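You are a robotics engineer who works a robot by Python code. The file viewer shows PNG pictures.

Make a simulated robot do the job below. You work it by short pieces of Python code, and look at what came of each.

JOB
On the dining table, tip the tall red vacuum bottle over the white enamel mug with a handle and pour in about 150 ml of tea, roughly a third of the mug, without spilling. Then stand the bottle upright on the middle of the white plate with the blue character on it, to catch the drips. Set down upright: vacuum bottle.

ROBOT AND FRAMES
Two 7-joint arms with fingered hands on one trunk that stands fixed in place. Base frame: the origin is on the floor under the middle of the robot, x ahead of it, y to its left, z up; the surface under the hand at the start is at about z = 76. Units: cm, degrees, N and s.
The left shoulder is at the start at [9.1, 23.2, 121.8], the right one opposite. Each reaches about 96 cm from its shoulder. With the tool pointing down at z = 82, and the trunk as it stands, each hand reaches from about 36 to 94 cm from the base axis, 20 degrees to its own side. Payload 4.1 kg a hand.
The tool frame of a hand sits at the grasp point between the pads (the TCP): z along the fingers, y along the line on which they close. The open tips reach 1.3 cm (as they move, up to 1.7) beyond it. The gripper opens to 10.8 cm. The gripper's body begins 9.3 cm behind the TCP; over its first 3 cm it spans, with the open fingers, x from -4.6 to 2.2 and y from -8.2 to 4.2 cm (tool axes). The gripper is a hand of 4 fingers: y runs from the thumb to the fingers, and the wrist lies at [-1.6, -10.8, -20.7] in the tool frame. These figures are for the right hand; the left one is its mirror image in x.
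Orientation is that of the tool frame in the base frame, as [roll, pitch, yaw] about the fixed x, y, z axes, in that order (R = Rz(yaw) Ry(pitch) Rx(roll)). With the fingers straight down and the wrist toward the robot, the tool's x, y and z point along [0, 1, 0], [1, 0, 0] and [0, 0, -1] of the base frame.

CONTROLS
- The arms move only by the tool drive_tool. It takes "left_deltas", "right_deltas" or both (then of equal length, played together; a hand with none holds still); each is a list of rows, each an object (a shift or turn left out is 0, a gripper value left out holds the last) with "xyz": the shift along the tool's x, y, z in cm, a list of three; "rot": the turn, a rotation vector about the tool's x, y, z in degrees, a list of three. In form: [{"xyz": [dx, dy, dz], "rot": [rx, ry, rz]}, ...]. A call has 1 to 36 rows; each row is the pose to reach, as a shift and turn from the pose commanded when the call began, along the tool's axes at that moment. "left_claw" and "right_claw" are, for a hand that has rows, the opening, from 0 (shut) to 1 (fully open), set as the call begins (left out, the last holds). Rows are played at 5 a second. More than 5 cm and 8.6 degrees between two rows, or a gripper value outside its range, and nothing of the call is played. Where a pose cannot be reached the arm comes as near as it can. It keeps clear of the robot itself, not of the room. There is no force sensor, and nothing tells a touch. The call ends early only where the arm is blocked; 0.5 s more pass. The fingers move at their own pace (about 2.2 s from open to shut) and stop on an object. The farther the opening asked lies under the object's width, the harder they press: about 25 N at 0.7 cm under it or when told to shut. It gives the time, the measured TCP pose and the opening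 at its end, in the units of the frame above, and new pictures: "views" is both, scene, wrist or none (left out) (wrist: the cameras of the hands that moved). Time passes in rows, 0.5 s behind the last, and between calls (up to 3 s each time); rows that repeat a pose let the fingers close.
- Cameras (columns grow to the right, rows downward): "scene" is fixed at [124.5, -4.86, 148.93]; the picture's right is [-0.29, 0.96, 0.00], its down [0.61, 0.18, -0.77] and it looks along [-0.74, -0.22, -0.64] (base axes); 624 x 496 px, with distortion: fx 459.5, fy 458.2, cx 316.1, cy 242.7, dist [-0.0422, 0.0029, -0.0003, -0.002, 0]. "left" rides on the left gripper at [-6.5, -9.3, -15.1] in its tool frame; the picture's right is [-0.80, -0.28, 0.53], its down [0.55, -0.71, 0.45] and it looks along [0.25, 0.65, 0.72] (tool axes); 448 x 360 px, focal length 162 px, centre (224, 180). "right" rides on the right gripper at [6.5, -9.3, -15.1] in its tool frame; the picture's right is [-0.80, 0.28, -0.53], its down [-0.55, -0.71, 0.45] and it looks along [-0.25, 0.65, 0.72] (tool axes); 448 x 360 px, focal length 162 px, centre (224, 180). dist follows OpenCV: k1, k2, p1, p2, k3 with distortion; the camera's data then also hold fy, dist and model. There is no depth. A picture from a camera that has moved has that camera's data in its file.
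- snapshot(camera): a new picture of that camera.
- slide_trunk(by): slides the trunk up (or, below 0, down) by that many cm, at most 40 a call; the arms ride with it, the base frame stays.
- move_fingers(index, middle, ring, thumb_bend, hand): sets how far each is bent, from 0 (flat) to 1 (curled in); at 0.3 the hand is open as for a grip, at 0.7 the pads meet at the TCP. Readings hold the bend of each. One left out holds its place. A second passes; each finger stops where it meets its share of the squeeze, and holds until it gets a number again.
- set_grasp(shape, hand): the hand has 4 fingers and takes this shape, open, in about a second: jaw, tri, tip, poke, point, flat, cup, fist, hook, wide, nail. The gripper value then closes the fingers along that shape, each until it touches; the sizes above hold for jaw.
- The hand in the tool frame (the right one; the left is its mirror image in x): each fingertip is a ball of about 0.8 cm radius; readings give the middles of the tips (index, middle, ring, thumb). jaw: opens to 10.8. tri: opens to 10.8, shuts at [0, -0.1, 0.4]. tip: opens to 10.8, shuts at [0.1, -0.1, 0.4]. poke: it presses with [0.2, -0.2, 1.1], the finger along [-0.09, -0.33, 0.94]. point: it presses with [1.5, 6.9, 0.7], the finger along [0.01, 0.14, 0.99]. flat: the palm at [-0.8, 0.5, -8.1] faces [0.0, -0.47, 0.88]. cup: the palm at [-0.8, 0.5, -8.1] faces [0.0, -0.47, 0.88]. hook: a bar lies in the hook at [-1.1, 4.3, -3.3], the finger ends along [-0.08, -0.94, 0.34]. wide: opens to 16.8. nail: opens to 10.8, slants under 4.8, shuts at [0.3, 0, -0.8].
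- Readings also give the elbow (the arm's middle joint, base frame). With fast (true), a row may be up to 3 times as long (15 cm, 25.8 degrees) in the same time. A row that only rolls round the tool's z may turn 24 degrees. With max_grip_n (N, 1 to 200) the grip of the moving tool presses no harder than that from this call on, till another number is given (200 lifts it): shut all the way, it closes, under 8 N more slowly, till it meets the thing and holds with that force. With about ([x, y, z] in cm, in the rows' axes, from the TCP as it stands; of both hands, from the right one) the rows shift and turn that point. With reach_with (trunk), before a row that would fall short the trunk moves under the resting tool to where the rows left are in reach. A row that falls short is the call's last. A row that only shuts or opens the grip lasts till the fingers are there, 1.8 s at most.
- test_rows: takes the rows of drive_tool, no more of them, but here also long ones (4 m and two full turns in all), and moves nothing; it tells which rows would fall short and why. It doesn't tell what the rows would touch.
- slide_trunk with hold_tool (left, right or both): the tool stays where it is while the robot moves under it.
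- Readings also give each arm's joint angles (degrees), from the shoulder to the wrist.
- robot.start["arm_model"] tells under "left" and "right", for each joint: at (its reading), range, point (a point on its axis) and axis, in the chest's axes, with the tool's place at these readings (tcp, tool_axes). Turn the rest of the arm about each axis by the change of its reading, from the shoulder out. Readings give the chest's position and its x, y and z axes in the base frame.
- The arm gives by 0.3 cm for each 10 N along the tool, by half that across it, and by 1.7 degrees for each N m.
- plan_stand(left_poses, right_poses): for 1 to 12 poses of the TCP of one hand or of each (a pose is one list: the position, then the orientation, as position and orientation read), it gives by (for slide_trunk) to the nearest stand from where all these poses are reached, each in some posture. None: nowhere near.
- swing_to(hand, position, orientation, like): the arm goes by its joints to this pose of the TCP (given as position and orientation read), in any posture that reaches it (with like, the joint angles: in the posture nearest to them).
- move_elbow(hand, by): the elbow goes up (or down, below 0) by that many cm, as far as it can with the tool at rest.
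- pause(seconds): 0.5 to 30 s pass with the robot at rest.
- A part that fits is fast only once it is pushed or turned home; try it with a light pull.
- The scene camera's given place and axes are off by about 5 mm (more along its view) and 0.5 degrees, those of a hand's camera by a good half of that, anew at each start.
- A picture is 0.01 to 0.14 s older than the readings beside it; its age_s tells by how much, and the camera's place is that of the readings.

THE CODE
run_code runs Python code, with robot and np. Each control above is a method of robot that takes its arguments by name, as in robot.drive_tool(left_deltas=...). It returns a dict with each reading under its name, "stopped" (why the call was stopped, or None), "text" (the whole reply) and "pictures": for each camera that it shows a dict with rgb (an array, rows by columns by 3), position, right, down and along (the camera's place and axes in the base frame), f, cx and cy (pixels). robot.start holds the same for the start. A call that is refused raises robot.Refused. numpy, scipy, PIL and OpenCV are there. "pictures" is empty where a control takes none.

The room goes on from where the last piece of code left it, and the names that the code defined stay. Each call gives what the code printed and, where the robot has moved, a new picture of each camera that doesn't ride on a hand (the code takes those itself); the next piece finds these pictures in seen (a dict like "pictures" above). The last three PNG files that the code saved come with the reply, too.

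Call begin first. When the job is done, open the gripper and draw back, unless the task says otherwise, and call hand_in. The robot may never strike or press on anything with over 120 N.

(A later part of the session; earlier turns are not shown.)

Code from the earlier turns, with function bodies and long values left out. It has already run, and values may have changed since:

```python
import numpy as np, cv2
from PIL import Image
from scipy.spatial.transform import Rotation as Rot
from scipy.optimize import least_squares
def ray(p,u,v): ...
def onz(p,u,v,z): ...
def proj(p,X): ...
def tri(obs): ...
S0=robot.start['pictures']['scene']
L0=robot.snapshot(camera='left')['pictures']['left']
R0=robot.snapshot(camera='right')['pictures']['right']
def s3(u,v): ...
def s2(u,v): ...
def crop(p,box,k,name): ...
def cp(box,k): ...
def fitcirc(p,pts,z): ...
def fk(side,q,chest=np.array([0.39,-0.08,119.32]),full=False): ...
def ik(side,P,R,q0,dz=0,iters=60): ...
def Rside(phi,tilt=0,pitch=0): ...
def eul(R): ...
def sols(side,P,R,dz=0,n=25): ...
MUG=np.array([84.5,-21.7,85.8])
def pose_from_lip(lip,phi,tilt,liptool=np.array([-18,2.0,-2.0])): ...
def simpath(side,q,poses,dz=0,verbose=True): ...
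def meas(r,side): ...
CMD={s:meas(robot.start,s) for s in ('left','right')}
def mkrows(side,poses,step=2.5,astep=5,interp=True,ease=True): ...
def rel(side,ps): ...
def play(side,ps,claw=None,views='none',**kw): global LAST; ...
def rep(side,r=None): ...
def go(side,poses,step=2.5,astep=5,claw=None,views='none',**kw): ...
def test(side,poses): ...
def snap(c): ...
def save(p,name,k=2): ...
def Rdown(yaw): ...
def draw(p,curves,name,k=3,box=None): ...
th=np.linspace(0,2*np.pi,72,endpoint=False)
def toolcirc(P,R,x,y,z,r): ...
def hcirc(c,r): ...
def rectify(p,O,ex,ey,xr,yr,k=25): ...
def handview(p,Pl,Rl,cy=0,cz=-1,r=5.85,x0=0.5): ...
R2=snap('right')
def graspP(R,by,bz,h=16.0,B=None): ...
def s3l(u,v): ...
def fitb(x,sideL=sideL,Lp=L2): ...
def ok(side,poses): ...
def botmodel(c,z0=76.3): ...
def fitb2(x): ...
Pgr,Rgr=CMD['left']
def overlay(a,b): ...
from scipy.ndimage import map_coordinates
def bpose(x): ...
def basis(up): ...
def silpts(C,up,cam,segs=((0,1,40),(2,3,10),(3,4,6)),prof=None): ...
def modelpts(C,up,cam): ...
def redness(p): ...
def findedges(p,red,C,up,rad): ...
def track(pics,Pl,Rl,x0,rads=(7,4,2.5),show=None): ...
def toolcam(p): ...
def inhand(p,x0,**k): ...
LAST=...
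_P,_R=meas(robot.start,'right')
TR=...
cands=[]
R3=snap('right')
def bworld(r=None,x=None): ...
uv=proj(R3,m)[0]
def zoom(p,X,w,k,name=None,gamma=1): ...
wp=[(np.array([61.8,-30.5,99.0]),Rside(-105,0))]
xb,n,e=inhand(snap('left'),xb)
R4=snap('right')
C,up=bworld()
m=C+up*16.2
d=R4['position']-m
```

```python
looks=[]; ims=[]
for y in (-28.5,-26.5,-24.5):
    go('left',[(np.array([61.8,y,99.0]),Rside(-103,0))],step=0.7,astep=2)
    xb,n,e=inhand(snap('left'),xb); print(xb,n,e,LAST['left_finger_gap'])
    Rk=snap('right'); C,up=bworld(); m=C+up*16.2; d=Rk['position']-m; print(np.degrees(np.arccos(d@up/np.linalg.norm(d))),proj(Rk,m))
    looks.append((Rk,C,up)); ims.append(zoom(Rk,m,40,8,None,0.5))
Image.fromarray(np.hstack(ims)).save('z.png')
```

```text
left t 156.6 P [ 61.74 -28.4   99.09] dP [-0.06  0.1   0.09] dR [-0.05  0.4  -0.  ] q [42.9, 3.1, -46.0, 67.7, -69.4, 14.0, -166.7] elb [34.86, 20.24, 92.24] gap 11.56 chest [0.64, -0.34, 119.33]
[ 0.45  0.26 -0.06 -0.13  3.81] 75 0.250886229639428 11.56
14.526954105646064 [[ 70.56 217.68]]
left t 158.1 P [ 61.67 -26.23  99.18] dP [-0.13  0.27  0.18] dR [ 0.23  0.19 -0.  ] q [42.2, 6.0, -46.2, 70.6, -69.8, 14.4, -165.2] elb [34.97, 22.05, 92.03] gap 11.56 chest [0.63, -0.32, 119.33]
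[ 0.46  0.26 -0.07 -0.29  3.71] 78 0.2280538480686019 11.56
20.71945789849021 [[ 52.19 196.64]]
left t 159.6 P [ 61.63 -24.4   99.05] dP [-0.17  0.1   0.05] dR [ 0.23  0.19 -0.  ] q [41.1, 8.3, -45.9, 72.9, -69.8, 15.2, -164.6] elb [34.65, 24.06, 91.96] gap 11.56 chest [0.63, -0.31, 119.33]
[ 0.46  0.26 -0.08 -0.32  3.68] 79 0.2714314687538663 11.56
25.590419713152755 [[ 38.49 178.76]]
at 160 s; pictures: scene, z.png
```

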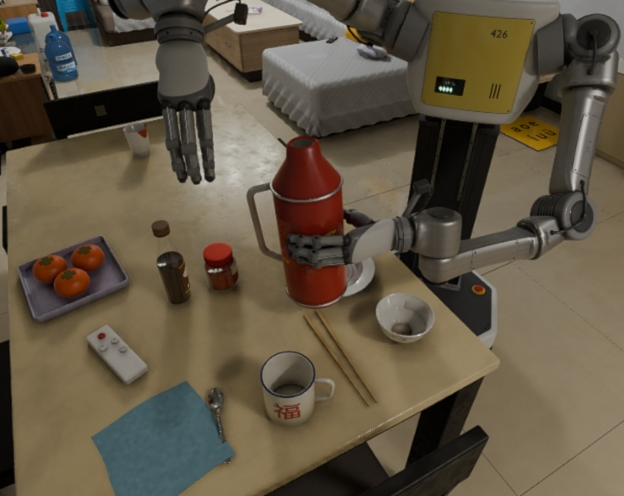

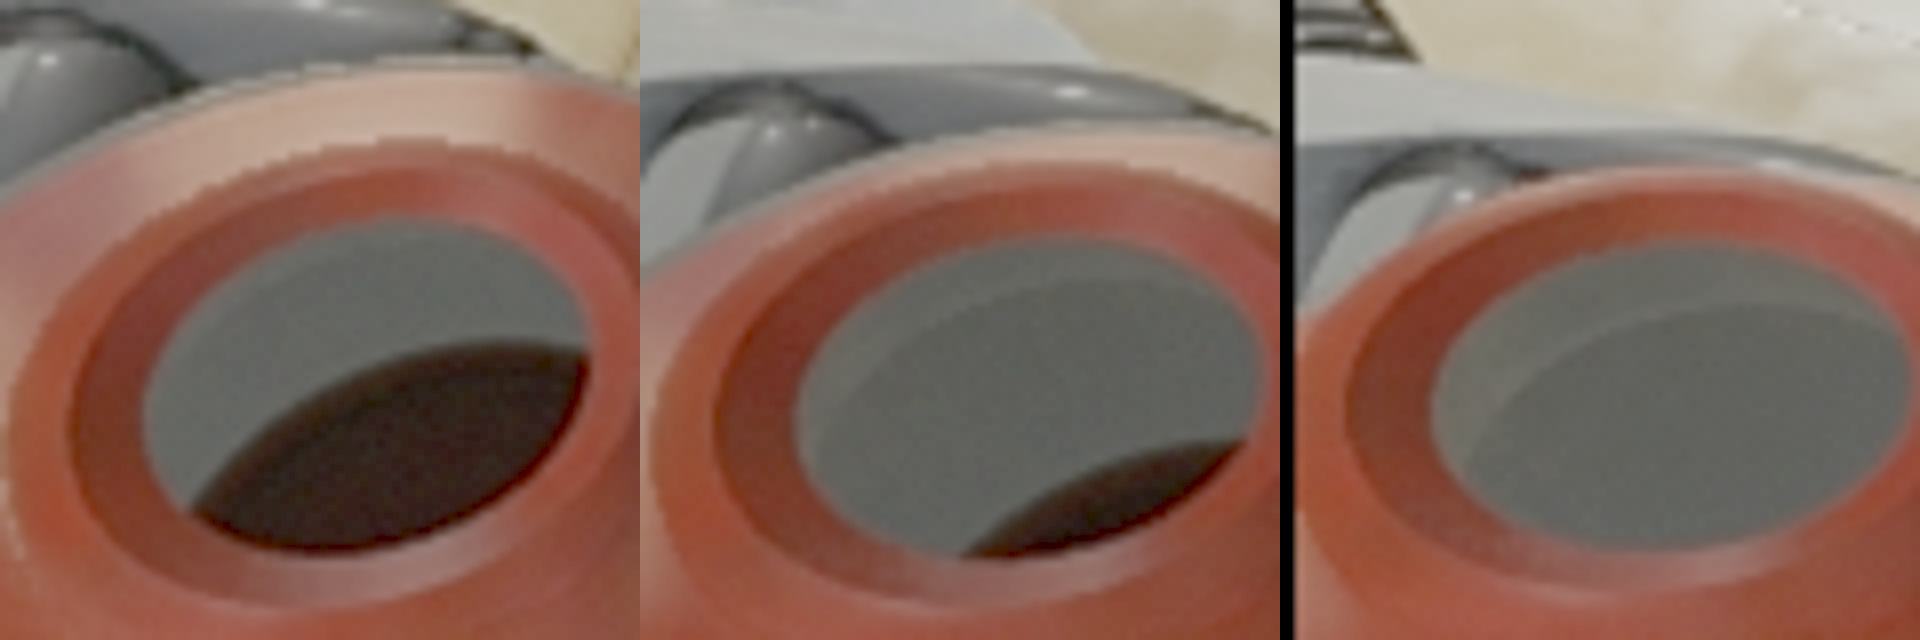

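```python
Cx,upx=np.array([61.9,-31.36,114.83])-16.2*np.array([0,-0.06,1.]),np.array([0,-0.06,1.])/np.linalg.norm([0,-0.06,1.])
views=[(R4,Cx,upx)]+looks[:2]
def zmap(p,X,w,k):
    u,v=proj(p,X)[0].round().astype(int); return cp((u-w,v-w),k)
f0=zmap(R4,np.array([61.9,-31.36,114.83]),50,8); f1=zmap(looks[0][0],looks[0][1]+16.2*looks[0][2],40,8); f2=zmap(looks[1][0],looks[1][1]+16.2*looks[1][2],40,8)
inner=[[f0(*a) for a in [(220,490),(260,380),(370,302),(490,280),(600,312),(650,410),(610,530),(500,610),(380,632),(260,590)]],
 [f1(*a) for a in [(143,420),(190,315),(300,240),(420,217),(540,260),(592,360),(550,470),(450,535),(330,558),(200,520)]],
 [f2(a[0]-640,a[1]) for a in [(797,420),(850,320),(960,255),(1080,235),(1200,275),(1262,370),(1220,475),(1100,545),(970,558),(850,510)]]]
edge=[[f0(*a) for a in [(235,465),(320,395),(420,348),(520,332),(620,350)]],
 [f1(*a) for a in [(200,505),(290,412),(400,357),(500,340),(580,347)]],
 [f2(a[0]-640,a[1]) for a in [(968,548),(1040,492),(1130,453),(1235,439)]]]
def onplane(p,u,v,X,n):
    o,d=ray(p,u,v); return o+d*((X-o)@n)/(d@n)
Ms=[]
for (p,C,up),pts in zip(views,inner):
    m=C+up*15.8; Q=np.array([onplane(p,u,v,m,up) for u,v in pts]); a,b=basis(up)
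    q=np.stack([(Q-m)@a,(Q-m)@b],1); r=least_squares(lambda x:np.linalg.norm(q-x[:2],axis=1)-x[2],[0,0,2]); print(r.x,np.abs(r.fun).max())
    Ms.append(m+a*r.x[0]+b*r.x[1])
def res(x):
    out=[]
    for (p,C,up),m,pts in zip(views,Ms,edge):
        c=m-up*x[0]
        for u,v in pts: out.append(np.linalg.norm(onz(p,u,v,c[2])-c)-x[1])
    return out
r=least_squares(res,[15,5]); print('depth,radius',r.x,r.fun)
```

```text
[-0.55 -0.14  1.68] 0.0372232725902375
[-0.74 -0.16  1.68] 0.050236427379664716
[-0.84 -0.22  1.65] 0.03200634276533654
depth,radius [21.06  4.93] [-0.08 -0.04  0.04  0.08  0.09 -0.12 -0.    0.04  0.02  0.01 -0.04  0.03
  0.03 -0.06]
at 160 s; pictures: none, as the robot has not moved
```

```python
PHI=-93
def liptool(x=None):
    c,u=bpose(xb if x is None else x); d=np.array([0,1.,0]); d-=u*(d@u); d/=np.linalg.norm(d)
    return c+u*16.2+d*2.2
def lippose(lip,tilt,phi=None):
    R=Rside(PHI if phi is None else phi,tilt); return np.array(lip,float)-R@liptool(),R
def lowpts(r=None):
    r=r or LAST
    P,R,pts,axs=fk('left',r['left_joint angles'],np.array(r['chest position']),True)
    return 'wrist cap',(pts[5]+axs[5]*10.5).round(1),'elbow',pts[3].round(1)
wp=[(np.array([63,-22,99.]),Rside(PHI,25)),(np.array([64,-20.5,97.]),Rside(PHI,65)),lippose([83,-21.6,91],80),lippose([83,-21.6,88.8],88),lippose([83,-21.6,88.8],100)]
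for P,R in wp: print(P)
print(ok('left',wp))
simpath('left',np.array(LAST['left_joint angles']),[('',P,R) for P,R in wp])
if ok('left',wp):
    for w in wp[:2]:
        go('left',[w],step=0.8,astep=2); print(lowpts())
        xb,n,e=inhand(snap('left'),xb,show='t.png'); print(xb,n,e,LAST['left_finger_gap'],LAST['left_fingertips'])
    L8=snap('left'); R8=snap('right'); S8=snap('scene'); save(R8,'r.png')
```

```text
[ 63. -22.  99.]
[ 64.  -20.5  97. ]
[ 67.19 -19.81  90.61]
[ 67.28 -19.81  90.62]
[ 68.01 -19.85  93.86]
True
     [  74.   27.  -95.   85.  -42.  -19. -122.] err 0.01 step 15 elb [ 46.  30. 112.] wr [ 54.  -1. 102.]
     [  84.   29. -104.   83.  -14.    5. -107.] err 0.0 step 4 elb [ 47.  30. 118.] wr [ 59.   0. 106.]
     [  80.   23. -106.   66.   -6.   23. -106.] err 0.0 step 6 elb [ 47.  26. 114.] wr [ 65.   1. 101.]
     [  82.   21. -109.   62.   -2.   30. -101.] err 0.0 step 4 elb [ 47.  25. 115.] wr [ 66.   1. 101.]
     [  86.   20. -113.   56.    3.   43.  -91.] err 0.0 step 4 elb [ 47.  23. 117.] wr [ 69.   1. 105.]
left t 164.3 P [ 62.84 -21.84  99.03] dP [-0.16  0.16  0.03] dR [-0.03 -0.6   0.1 ] q [74.6, 28.5, -95.3, 87.8, -40.1, -21.0, -124.9] elb [45.93, 30.52, 112.02] gap 11.53 chest [0.66, -0.27, 119.28]
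('wrist cap', array([57.2,  4.5, 94.3]), 'elbow', array([ 46.1,  30.7, 112.2]))
[ 0.48  0.3  -0.04 -0.61  4.45] 89 0.22728437606444168 11.53 [[-0.84, 6.7, -0.05], [0.87, 6.49, 0.27], [2.66, 6.71, -0.12], [0.67, -6.25, 0.04]]
left t 171.0 P [ 63.91 -20.42  97.13] dP [-0.09  0.08  0.13] dR [ 0.01  0.1  -0.  ] q [84.6, 30.3, -104.0, 85.5, -13.9, 3.3, -107.4] elb [46.95, 30.29, 118.69] gap 11.54 chest [0.67, -0.27, 119.28]
('wrist cap', array([59.5,  6.7, 98.1]), 'elbow', array([ 47.2,  30. , 118.7]))
[ 0.43  0.33 -0.01 -0.88  4.11] 77 0.3790346834108751 11.54 [[-0.98, 6.86, -0.02], [0.89, 6.69, 0.26], [2.67, 6.8, -0.15], [0.68, -6.09, 0.1]]
at 171 s; pictures: scene, t.png, r.png
```

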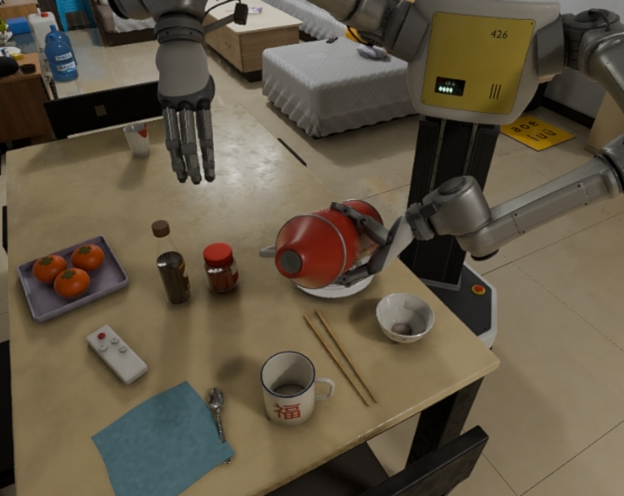

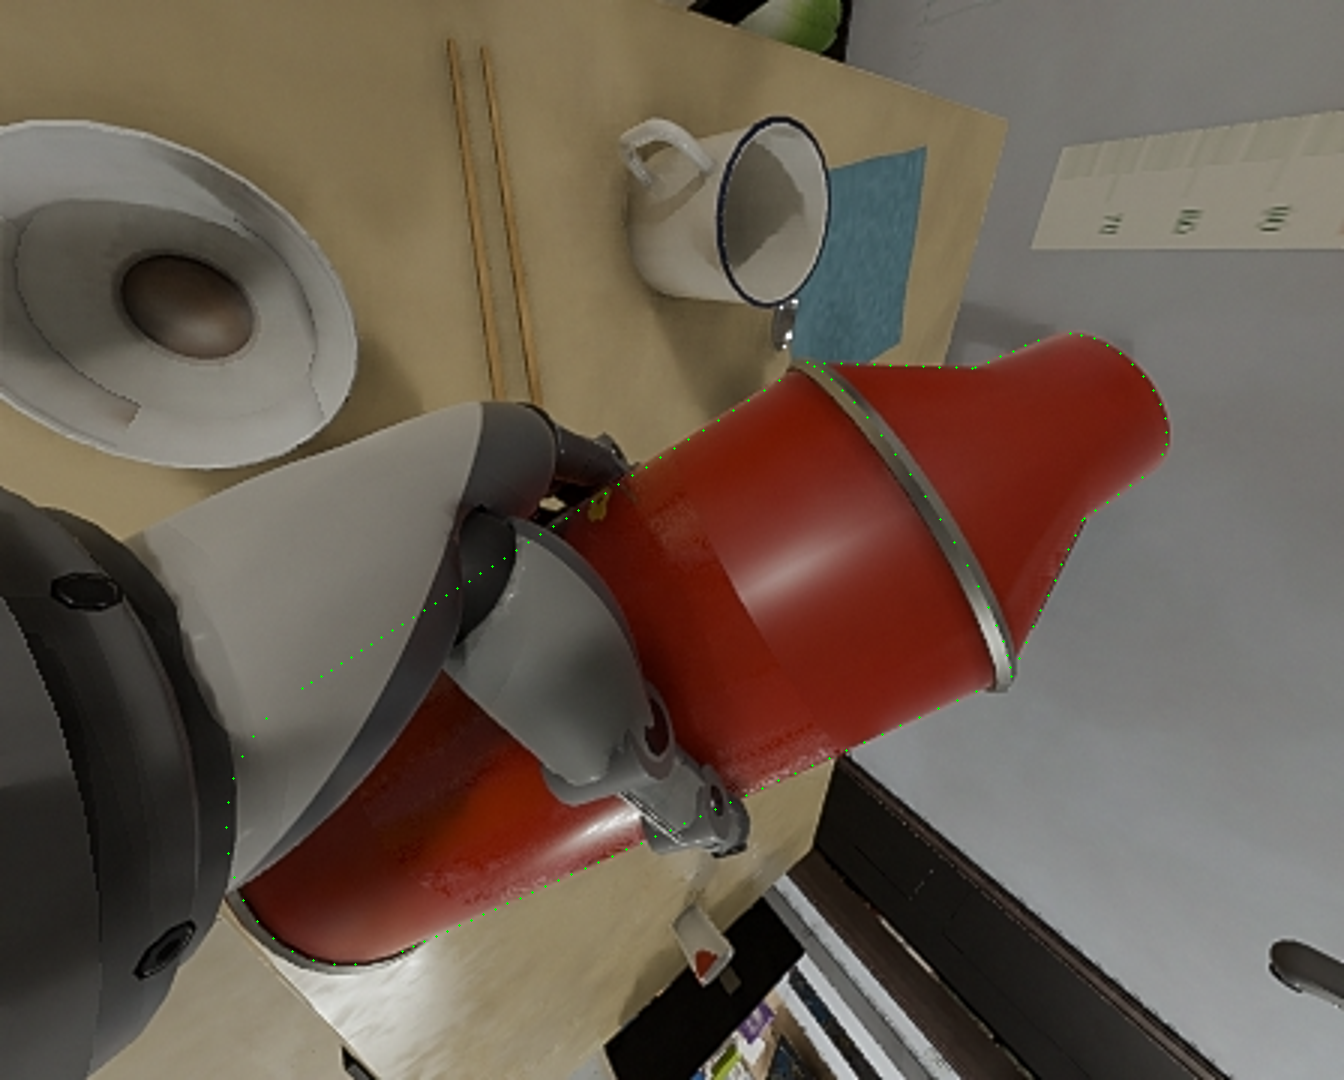

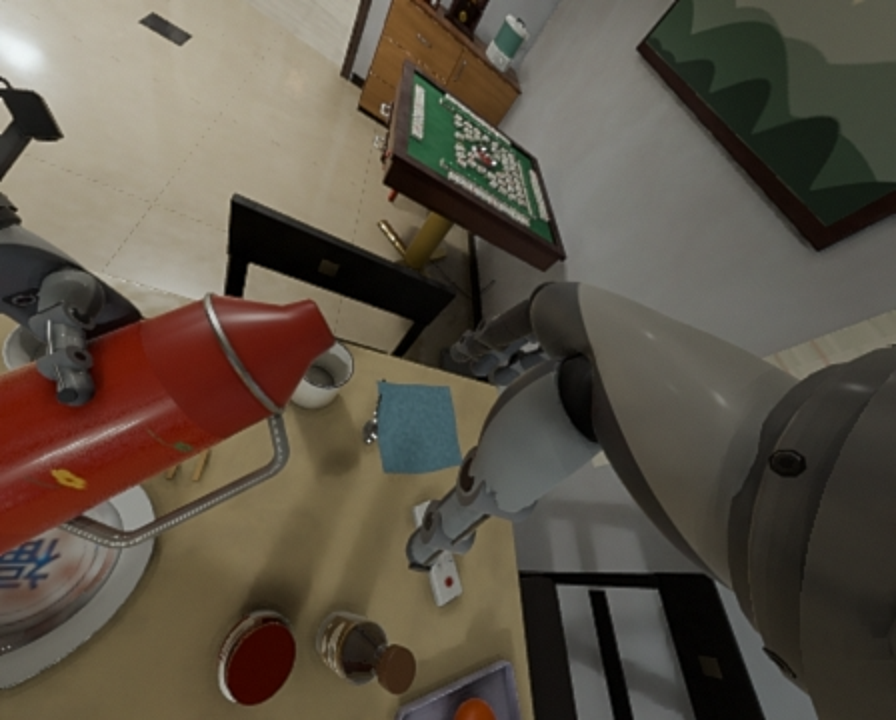

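```python
def ringfit(pics,x0,rad=3,fixr=None):
    x=np.array(x0,float); A=np.linspace(0,2*np.pi,48,endpoint=False)
    circ=lambda x,dr=0:x[:3]+np.stack([np.cos(A),np.sin(A),0*A],1)*(x[3]+dr)
    for it in range(2):
        O=[]
        for p in pics:
            g=p['rgb'].astype(float)[...,:2].mean(2); uv=proj(p,circ(x)); t=np.roll(uv,-1,0)-np.roll(uv,1,0); n=np.stack([t[:,1],-t[:,0]],1); n/=np.linalg.norm(n,axis=1)[:,None]
            s=np.arange(-rad,rad+.01,.2); o=[]
            for i in range(len(A)):
                f=lambda d:map_coordinates(g,(uv[i]+(s+d)[:,None]*n[i]).T[::-1],order=3 if False else 1,mode='nearest')
                v=np.minimum(f(-2),f(2))-f(0); j=v.argmax()
                if v[j]>8:
                    w=np.clip(v-0.5*v[j],0,None)*(abs(s-s[j])<1.5); o.append((i,uv[i]+n[i]*(w@s/w.sum()),n[i]))
            O.append(o)
        def res(x):
            out=[((proj(p,circ(x)[[a[0] for a in o]])-np.array([a[1] for a in o]))*np.array([a[2] for a in o])).sum(1) for p,o in zip(pics,O)]
            if fixr: out.append([100*(x[2]-fixr)])
            return np.concatenate(out)
        r=least_squares(res,x,loss='cauchy',f_scale=.5); x=r.x
    return x,len(r.fun),np.median(abs(r.fun))
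m0=[84.5,-21.7,85.8,4.3]
print('all',ringfit([S8,L8,L0,R2,R0],m0))
print('S+L8',ringfit([S8,L8],m0))
for n,p in dict(S0=S0,S8=S8,L8=L8,L0=L0,R2=R2).items(): print(n,ringfit([p],m0,fixr=85.8))
Pl,Rl=meas(LAST,'left')
for n,pp in dict(L=[L8],S=[S8],R=[R8],LS=[L8,S8],LSR=[L8,S8,R8]).items():
    x,k,e=track(pp,Pl,Rl,xb,rads=(4,2.5)); C,up=bworld(x=x); print(n,x,k,round(e,2),'mouth',C+16.2*up)
Sav=dict(S0); Sav['rgb']=np.mean([snap('scene')['rgb'] for i in range(4)],0).astype(np.uint8)
Image.fromarray(np.hstack([zoom(Sav,MUG-[0,0,3],45,8,None,0.7),zoom(L0,MUG-[0,0,3],30,12,None,0.7)])).save('z.png')
```

```text
all (array([ 84.73, -21.67,  86.2 ,   4.27]), 190, np.float64(0.5369204027462497))
S+L8 (array([ 84.62, -21.72,  86.05,   4.28]), 78, np.float64(0.16203691526557545))
S0 (array([ 84.46, -21.79,  85.8 ,   4.29]), 48, np.float64(0.11330361438271866))
S8 (array([ 84.45, -21.79,  85.8 ,   4.29]), 48, np.float64(0.11234451494246352))
L8 (array([ 85.04, -20.99,  85.8 ,   4.28]), 49, np.float64(0.128888560644704))
L0 (array([ 85.06, -21.54,  85.8 ,   4.31]), 48, np.float64(0.10438888211814851))
R2 (array([ 85.2 , -21.5 ,  85.8 ,   4.26]), 32, np.float64(0.3568714830438332))
L [ 0.31  0.37 -0.04 -1.19  4.29] 77 0.36 mouth [ 78.21 -22.35 103.77]
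S [3.29 1.18 0.78 0.71 4.17] 67 0.64 mouth [ 76.04 -23.01 101.29]
R [ 0.54 -0.6   0.44  1.19  4.52] 97 0.27 mouth [ 77.85 -22.87 103.95]
LS [ 0.28  0.36  0.03 -0.9   4.11] 128 0.61 mouth [ 78.27 -22.37 103.72]
LSR [ 0.29  0.41  0.11 -0.94  4.12] 213 0.66 mouth [ 78.28 -22.45 103.68]
at 171 s; pictures: z.png
```

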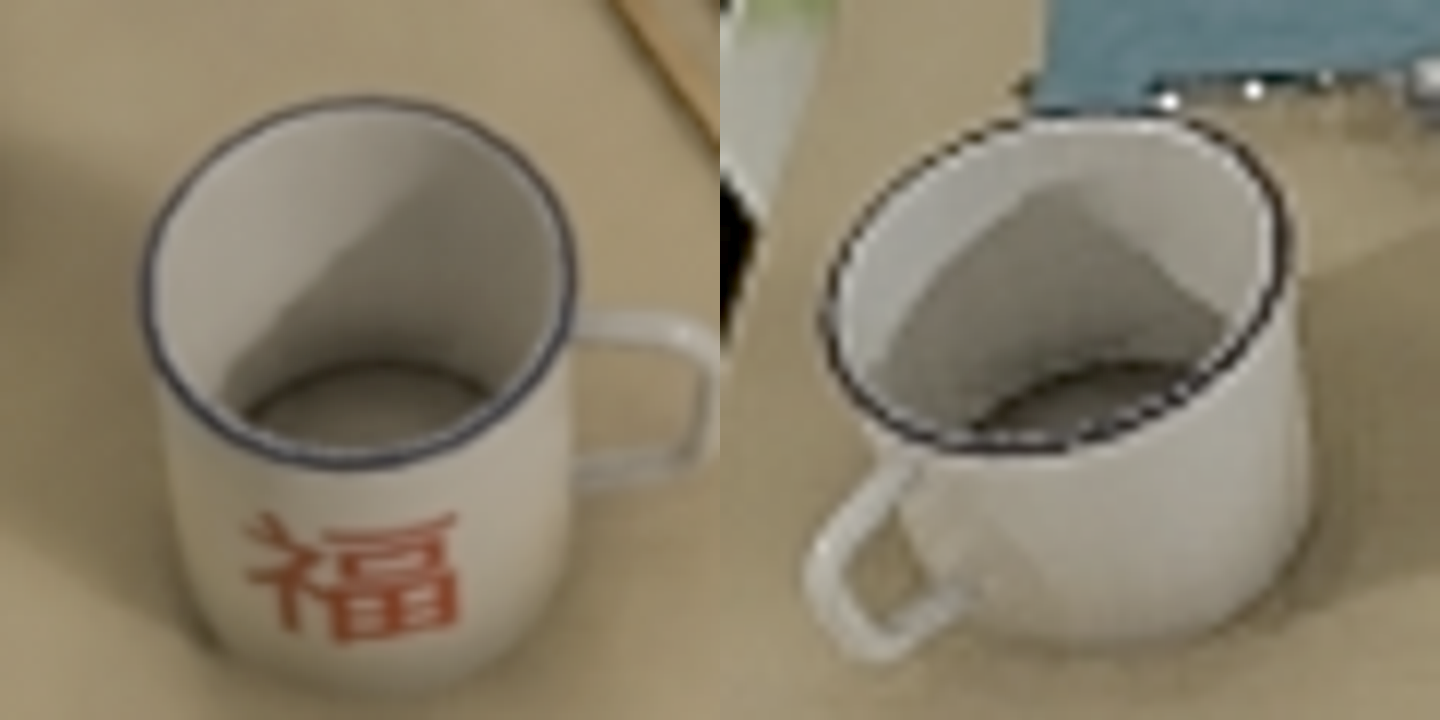

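```python
cS=ringfit([Sav],m0,fixr=86.1)[0]; cL=ringfit([L0],m0,fixr=86.1)[0]; print(cS,cL)
fS=zmap(Sav,MUG-[0,0,3],45,8); fL=zmap(L0,MUG-[0,0,3],30,12)
flS=[fS(*a) for a in [(248,415),(280,388),(320,372),(370,365),(420,370),(460,385),(485,400)]]
flL=[fL(a[0]-720,a[1]) for a in [(975,425),(1010,400),(1050,380),(1100,367),(1150,365),(1180,368)]]
def res(x,w=1):
    return [np.linalg.norm(onz(p,u,v,x[0])[:2]-c[:2])-x[1] for p,c,pts in ((Sav,cS,flS),(L0,cL,flL)) for u,v in pts]
r=least_squares(res,[77,3.8]); print(r.x,r.fun)
for z in (76.5,76.8,77.1,77.4): print(z,np.array(res([z,0])).round(2))
# outer wall silhouettes
for p,c,pts in ((Sav,cS,[fS(157,400),fS(170,520),fS(180,590),fS(574,400),fS(574,530)]),):
    for u,v in pts:
        o,d=ray(p,u,v); n=np.array([d[1],-d[0]]);n/=np.linalg.norm(n); t=((c[:2]-o[:2])@d[:2])/(d[:2]@d[:2]); print('r',abs(n@(c[:2]-o[:2])).round(2),'z',(o+t*d)[2].round(1))
cL8=ringfit([L8],m0,fixr=86.1)[0]; print(cL8)
draw(L8,[(hcirc([*cL8[:2],z],rr),(0,255,0)) for z,rr in ((86.1,4.28),(77.2,4.15),(76.4,3.8))],'z.png',10,(195,25,295,115))
```

```text
[ 84.64 -21.71  86.1    4.27] [ 84.84 -21.45  86.1    4.28]
[77.25  3.73] [ 0.04  0.1   0.05 -0.01 -0.05 -0.07 -0.07  0.05 -0.02 -0.02 -0.02 -0.01
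  0.04]
76.5 [4.15 4.27 4.26 4.21 4.16 4.08 4.03 4.23 4.22 4.25 4.25 4.22 4.22]
76.8 [4.   4.09 4.07 4.01 3.97 3.91 3.88 4.05 4.02 4.04 4.04 4.02 4.04]
77.1 [3.85 3.92 3.88 3.82 3.78 3.74 3.73 3.87 3.81 3.82 3.82 3.82 3.86]
77.4 [3.7  3.74 3.69 3.62 3.6  3.58 3.59 3.69 3.61 3.61 3.61 3.63 3.68]
r 4.25 z 83.0
r 4.32 z 78.5
r 4.31 z 75.7
r 4.33 z 81.6
r 4.32 z 76.6
[ 84.8  -20.78  86.1    4.23]
at 171 s; pictures: z.png
```

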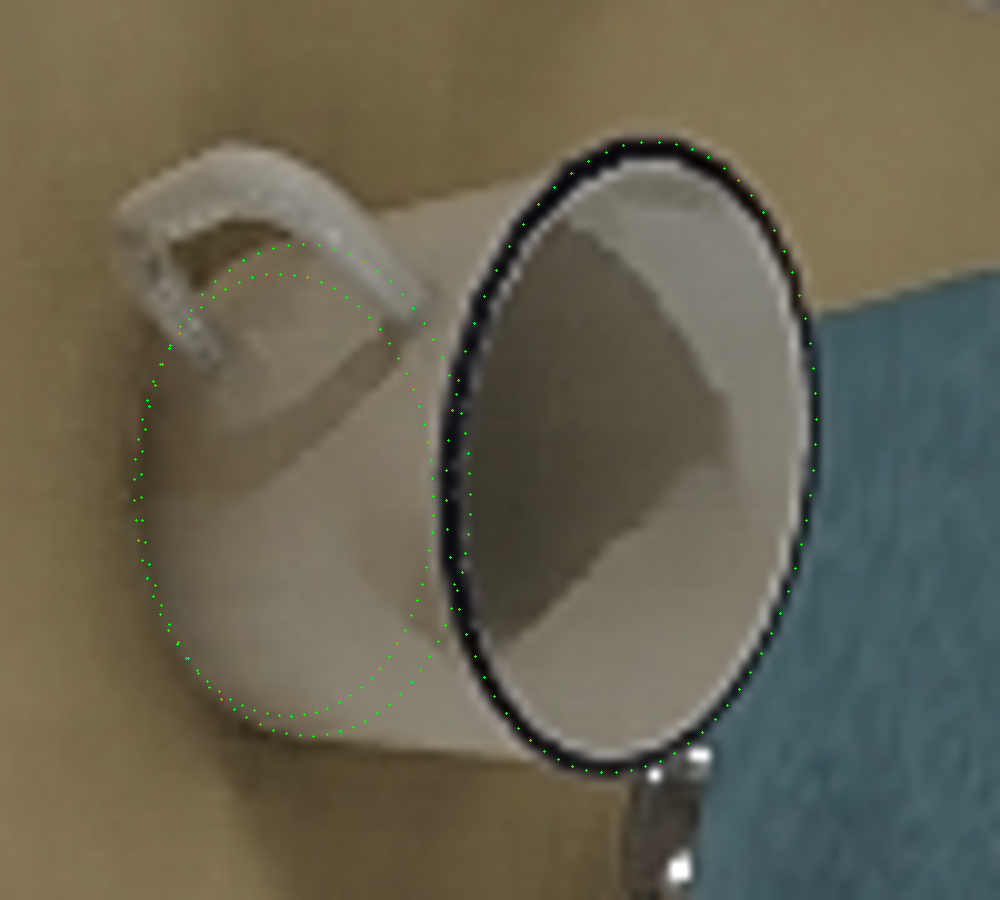

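```python
MUG=np.array([84.7,-21.6,86.1])
w=lippose([83.0,-21.6,91.8],78); print(w[0])
assert ok('left',[w])
go('left',[w],step=0.5,astep=1); print(lowpts())
L9=snap('left'); R9=snap('right'); S9=snap('scene')
xb,n,e=inhand(L9,xb); print(xb,n,e,LAST['left_finger_gap'])
Pl,Rl=meas(LAST,'left'); lip=Pl+Rl@liptool(); C,up=bworld(); print('lip',lip,'tilt',np.degrees(np.arccos(up[2])))
a,b=basis(up); mouth=C+16.2*up+2.3*(np.cos(th)[:,None]*a+np.sin(th)[:,None]*b)
drop=lip+np.outer(np.arange(0,7,1),[0,0,-1])
cur=[(mouth,(0,255,0)),(drop,(0,255,255)),(hcirc(MUG,4.28),(255,255,0))]
draw(S9,cur,'s.png',6,(220,250,400,440)); draw(L9,cur,'l.png',3); draw(R9,cur,'r.png',5,(0,120,220,300))
```

```text
[ 67.19 -19.62  90.75]
left t 175.9 P [ 67.21 -19.43  90.84] dP [0.02 0.19 0.09] dR [ 0.18 -0.31  0.24] q [80.1, 25.2, -105.0, 70.2, -8.0, 19.0, -106.2] elb [46.71, 27.65, 114.55] gap 11.52 chest [0.83, -0.29, 119.34]
('wrist cap', array([63.4,  7.7, 93.3]), 'elbow', array([ 47.2,  27.7, 114.7]))
[ 0.44  0.34  0.03 -0.84  4.21] 78 0.4761673559095142 11.52
lip [ 83.01 -21.42  91.94] tilt 76.91147420323136
at 176 s; pictures: scene, s.png, l.png, r.png
```

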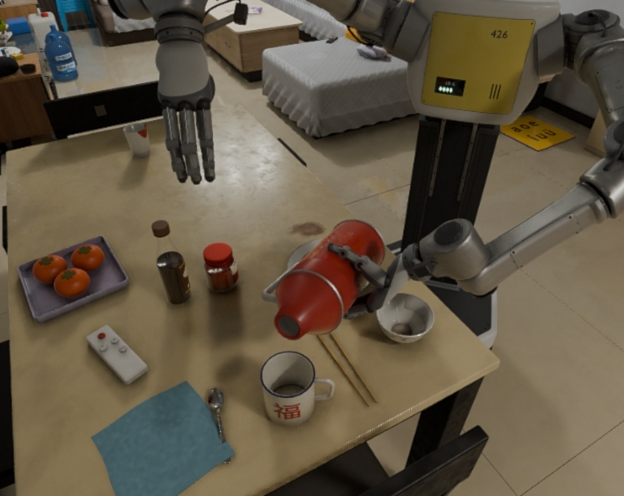

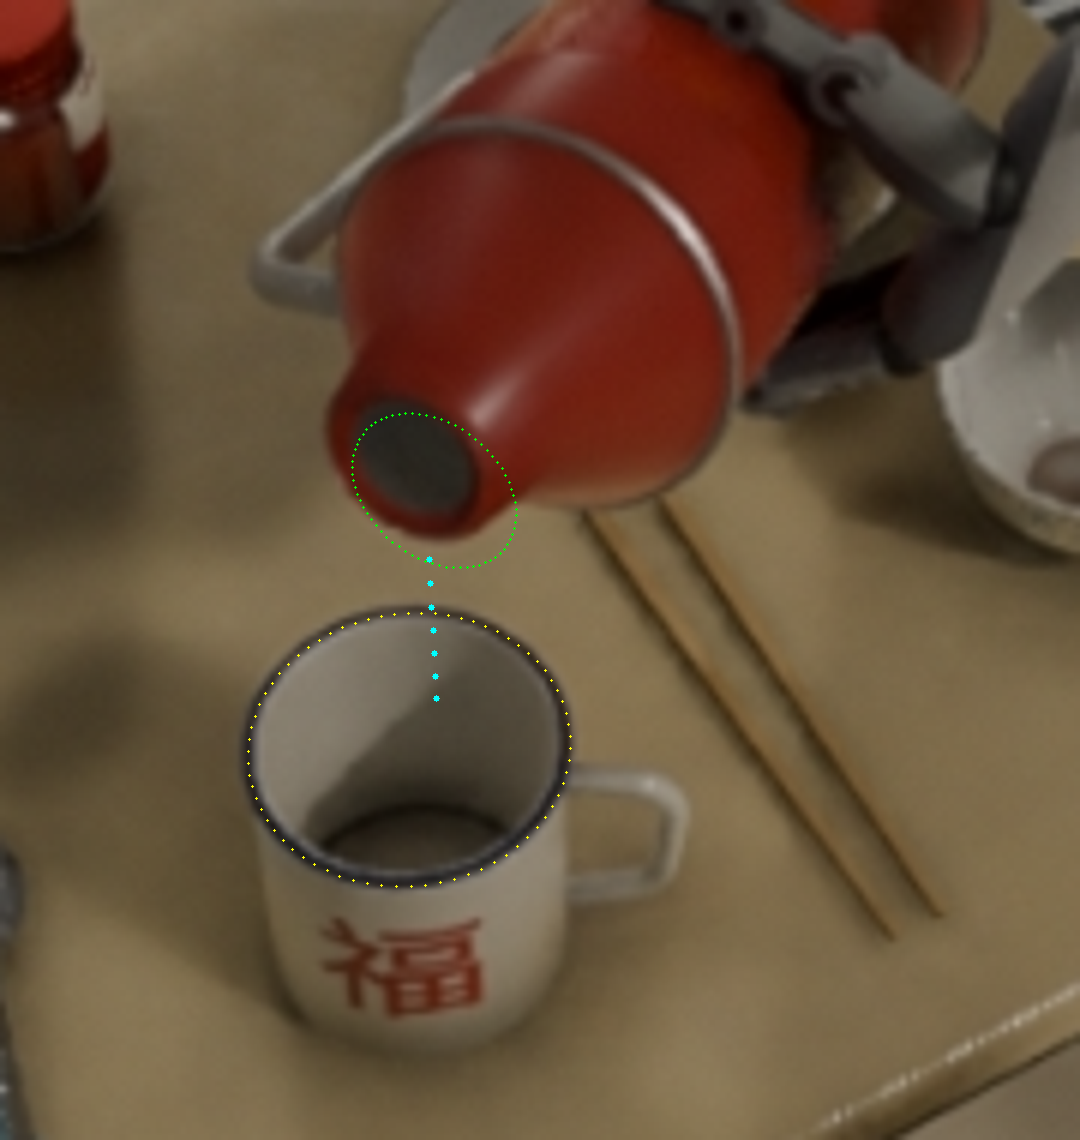

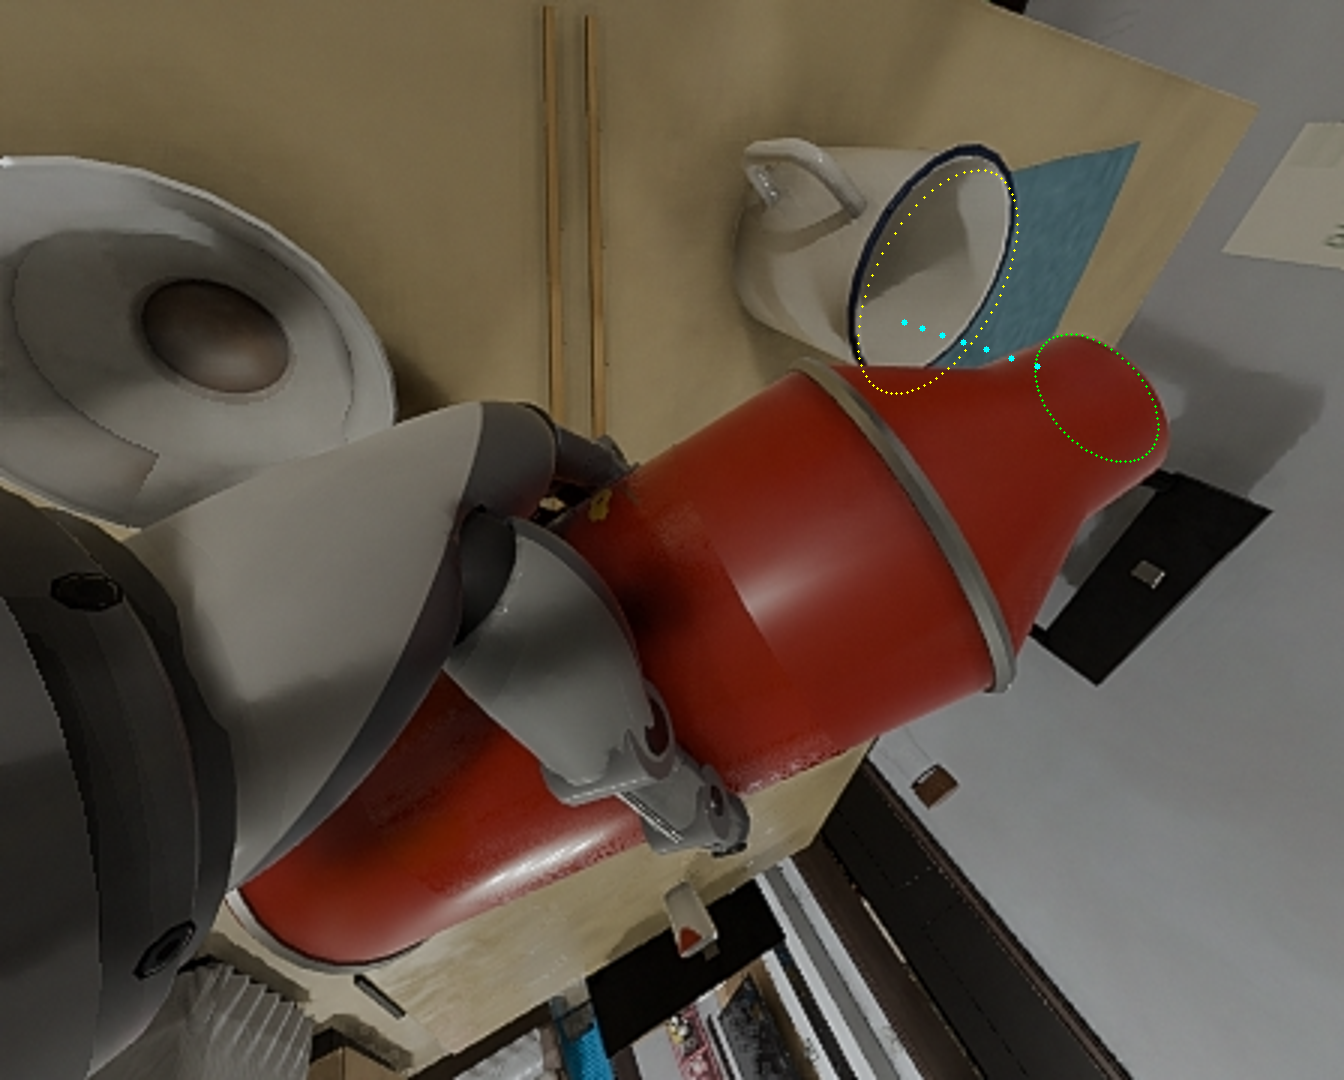

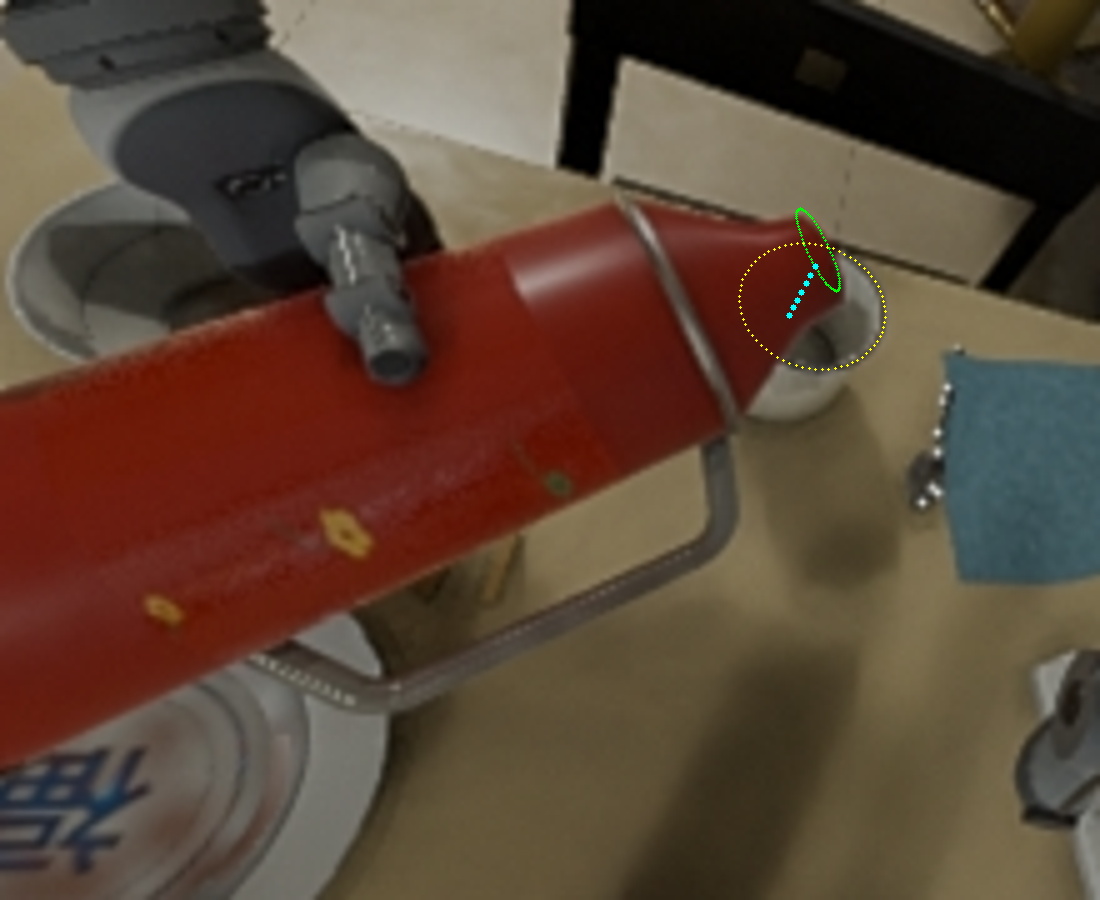

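```python
cL9=ringfit([L9],[85,-20.8,86.1,4.28],fixr=86.1)[0]; print('mug in left',cL9,ringfit([L9],[85,-20.8,86.1,4.28])[0])
fs=cp((220,250),6)
mS=fs(415,457)   # centre of the grey opening
o,d=ray(S9,*mS); M=C+15.75*up; dS=(o+d*((M-o)@d))-M; print('scene says mouth shift',dS, 'at same z',onz(S9,*mS,M[2])-M)
DEL=np.array([-0.35,-0.75,0.0])   # real = reading + DEL
def pourpose(tilt,dx=-1.3,dy=0.1,dz=3.0):
    return lippose(MUG+[dx,dy,dz]-DEL,tilt)
def pics(r): return r['pictures']['scene'],r['pictures']['left']
def tile(S,L):
    a=zoom(S,MUG+[0,0,1],55,5,None,0.8); u,v=330,95
    b=np.array(Image.fromarray(L['rgb']).crop((u-70,v-70,u+70,v+70)).resize((550,550),Image.BICUBIC))
    return np.vstack([a,b])
w=pourpose(83,dz=3.6); assert ok('left',[w,pourpose(97)])
r=go('left',[w],step=0.3,astep=0.6,views='both'); S,L=pics(r); print(lowpts())
xb,n,e=inhand(L,xb); print(xb,n,e,LAST['left_finger_gap']); C,up=bworld(); print('tilt',np.degrees(np.arccos(up[2])))
Image.fromarray(tile(S,L)).save('p.png')
Pl,Rl=meas(LAST,'left'); lip=Pl+Rl@liptool()+DEL; print(lip-MUG)
a,b=basis(up); mouth=C+DEL+16.2*up+2.3*(np.cos(th)[:,None]*a+np.sin(th)[:,None]*b)
draw(S,[(mouth,(0,255,0)),(lip+np.outer(np.arange(0,4.5,1),[0,0,-1]),(0,255,255))],'s.png',6,(220,250,400,440))
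```

```text
mug in left [ 84.64 -20.66  86.1    4.2 ] [74.37 -7.39 98.88  0.71]
scene says mouth shift [-0.23 -0.76  0.42] at same z [-0.57 -0.89  0.  ]
left t 179.0 P [ 67.95 -18.48  90.18] dP [0.02 0.22 0.12] dR [-0.2   0.01  0.08] q [80.0, 24.5, -106.1, 66.3, -5.8, 25.4, -104.2] elb [47.01, 27.52, 114.21] gap 11.52 chest [0.83, -0.28, 119.34]
('wrist cap', array([64.6,  8.6, 92.9]), 'elbow', array([ 47.2,  27.3, 114.5]))
[ 0.43  0.34  0.06 -0.71  4.21] 80 0.3826780755076101 11.52
tilt 82.29998642615091
[-1.27  0.31  3.68]
at 179 s; pictures: scene, p.png, s.png
```

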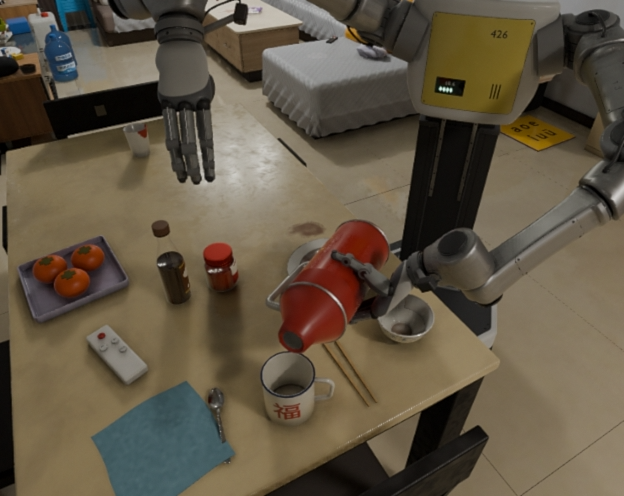

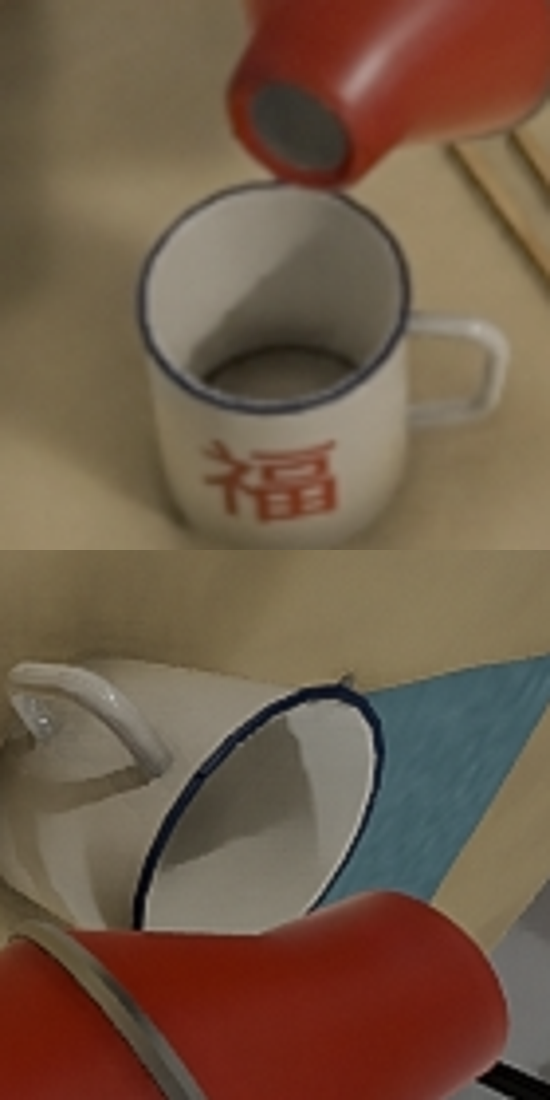

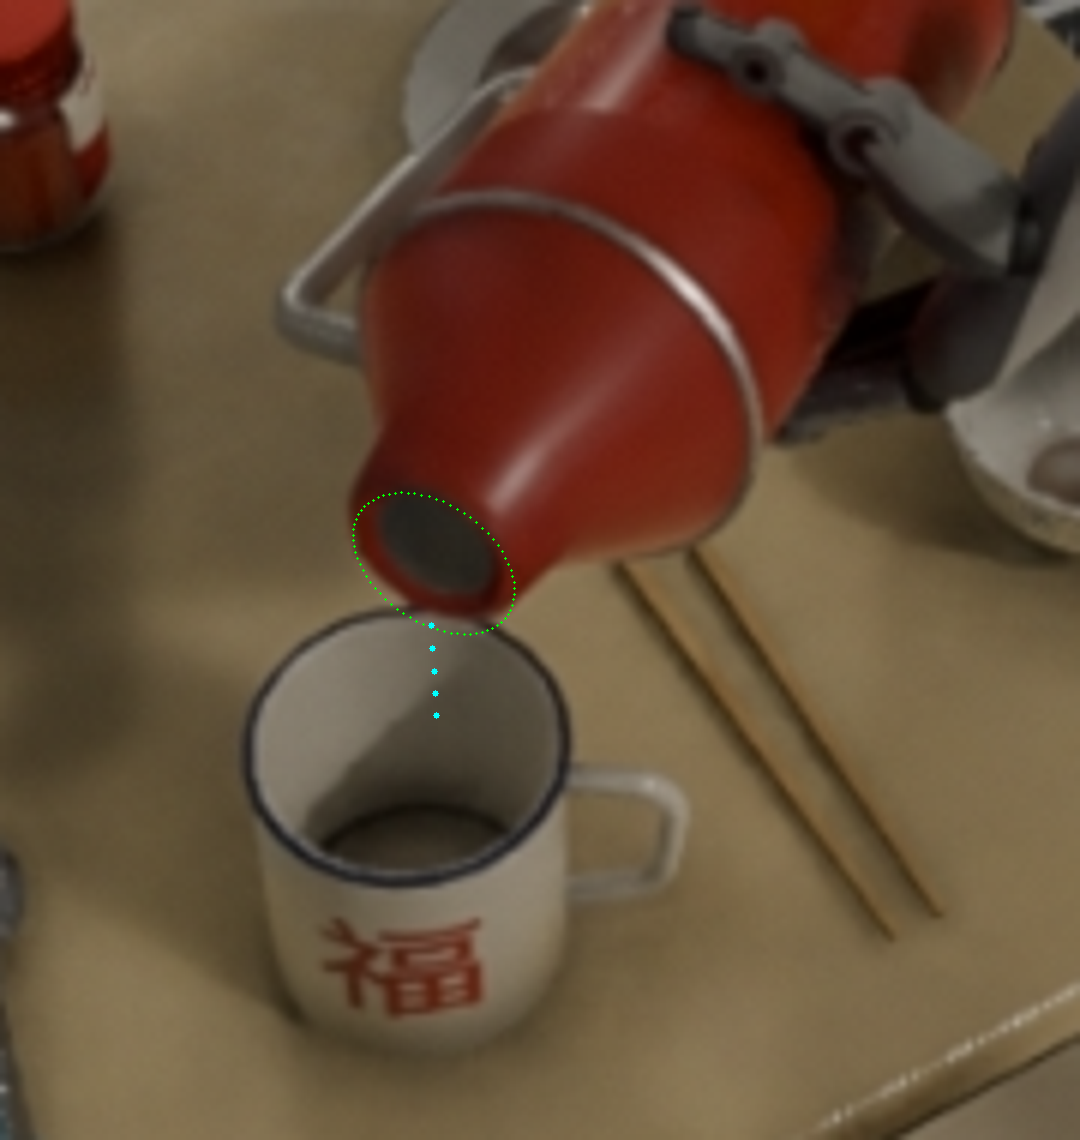

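```python
Sref=np.mean([snap('scene')['rgb'] for i in range(3)],0)
def polymask(uv,shape=(496,624)):
    m=np.zeros(shape,np.uint8); cv2.fillPoly(m,[np.round(uv*16).astype(np.int32)],1,shift=4); return m>0
inmug=polymask(proj(S0,hcirc(cS[:3],3.7))); vv,uu=np.mgrid[:496,:624]
inmug&=vv>=365
rimuv=proj(S0,hcirc(cS[:3],4.27))
def ratio(S):
    a=cv2.GaussianBlur(S['rgb'].astype(float),(0,0),0.7); b=cv2.GaussianBlur(Sref,(0,0),0.7)
    gain=np.median((a[420:470,130:200]+1)/(b[420:470,130:200]+1),axis=(0,1))
    return (a+1)/(b+1)/gain
def darkcount(S): return int((ratio(S)[...,2][inmug]<0.75).sum())
def mugshift(S):
    x=ringfit([S],cS,fixr=86.1)[0]; return float(np.linalg.norm(x[:2]-cS[:2]))
def pp(t): return pourpose(t,dx=-1.0,dy=-0.1,dz=3.0+max(0,86-t)*0.2)
log=[]; tiles=[]
T=83
while T<89.5:
    T+=0.7
    p0=CMD['left']; ps=mkrows('left',[pp(T)],0.3,0.35,ease=False)+[pp(T)]*4
    r=play('left',ps,views='both'); S,L=pics(r); dc=darkcount(S); ms=mugshift(S)
    print(round(T,1),r['clock'],dc,round(ms,2)); log.append((T,r['clock'],S,L)); tiles.append(tile(S,L))
    if dc>12 or ms>0.5:
        r=play('left',mkrows('left',[pp(T-4)],0.5,1.0,ease=False),views='both'); tiles.append(tile(*pics(r))); break
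rep('left')
Image.fromarray(np.hstack(tiles[-3:])).save('p.png')
xb,n,e=inhand(snap('left'),xb); print(xb,n,e,LAST['left_finger_gap'])
```

```text
83.7 180.9 0 0.02
84.4 182.6 0 0.02
85.1 184.5 0 0.03
85.8 186.4 0 0.03
86.5 188.1 0 0.03
87.2 190.0 0 0.03
87.9 191.7 0 0.04
88.6 193.6 0 0.03
89.3 195.8 0 0.03
90.0 197.7 0 0.03
left t 197.7 P [ 68.27 -18.75  91.64] dP [-0.12  0.13  0.2 ] dR [-0.01 -0.2  -0.2 ] q [83.3, 23.4, -109.0, 63.4, -1.8, 32.3, -99.2] elb [47.46, 26.09, 115.9] gap 11.52 chest [0.79, -0.32, 118.92]
[ 0.48  0.34 -0.04 -1.6   4.72] 80 0.3583163703406681 11.52
at 198 s; pictures: scene, p.png
```

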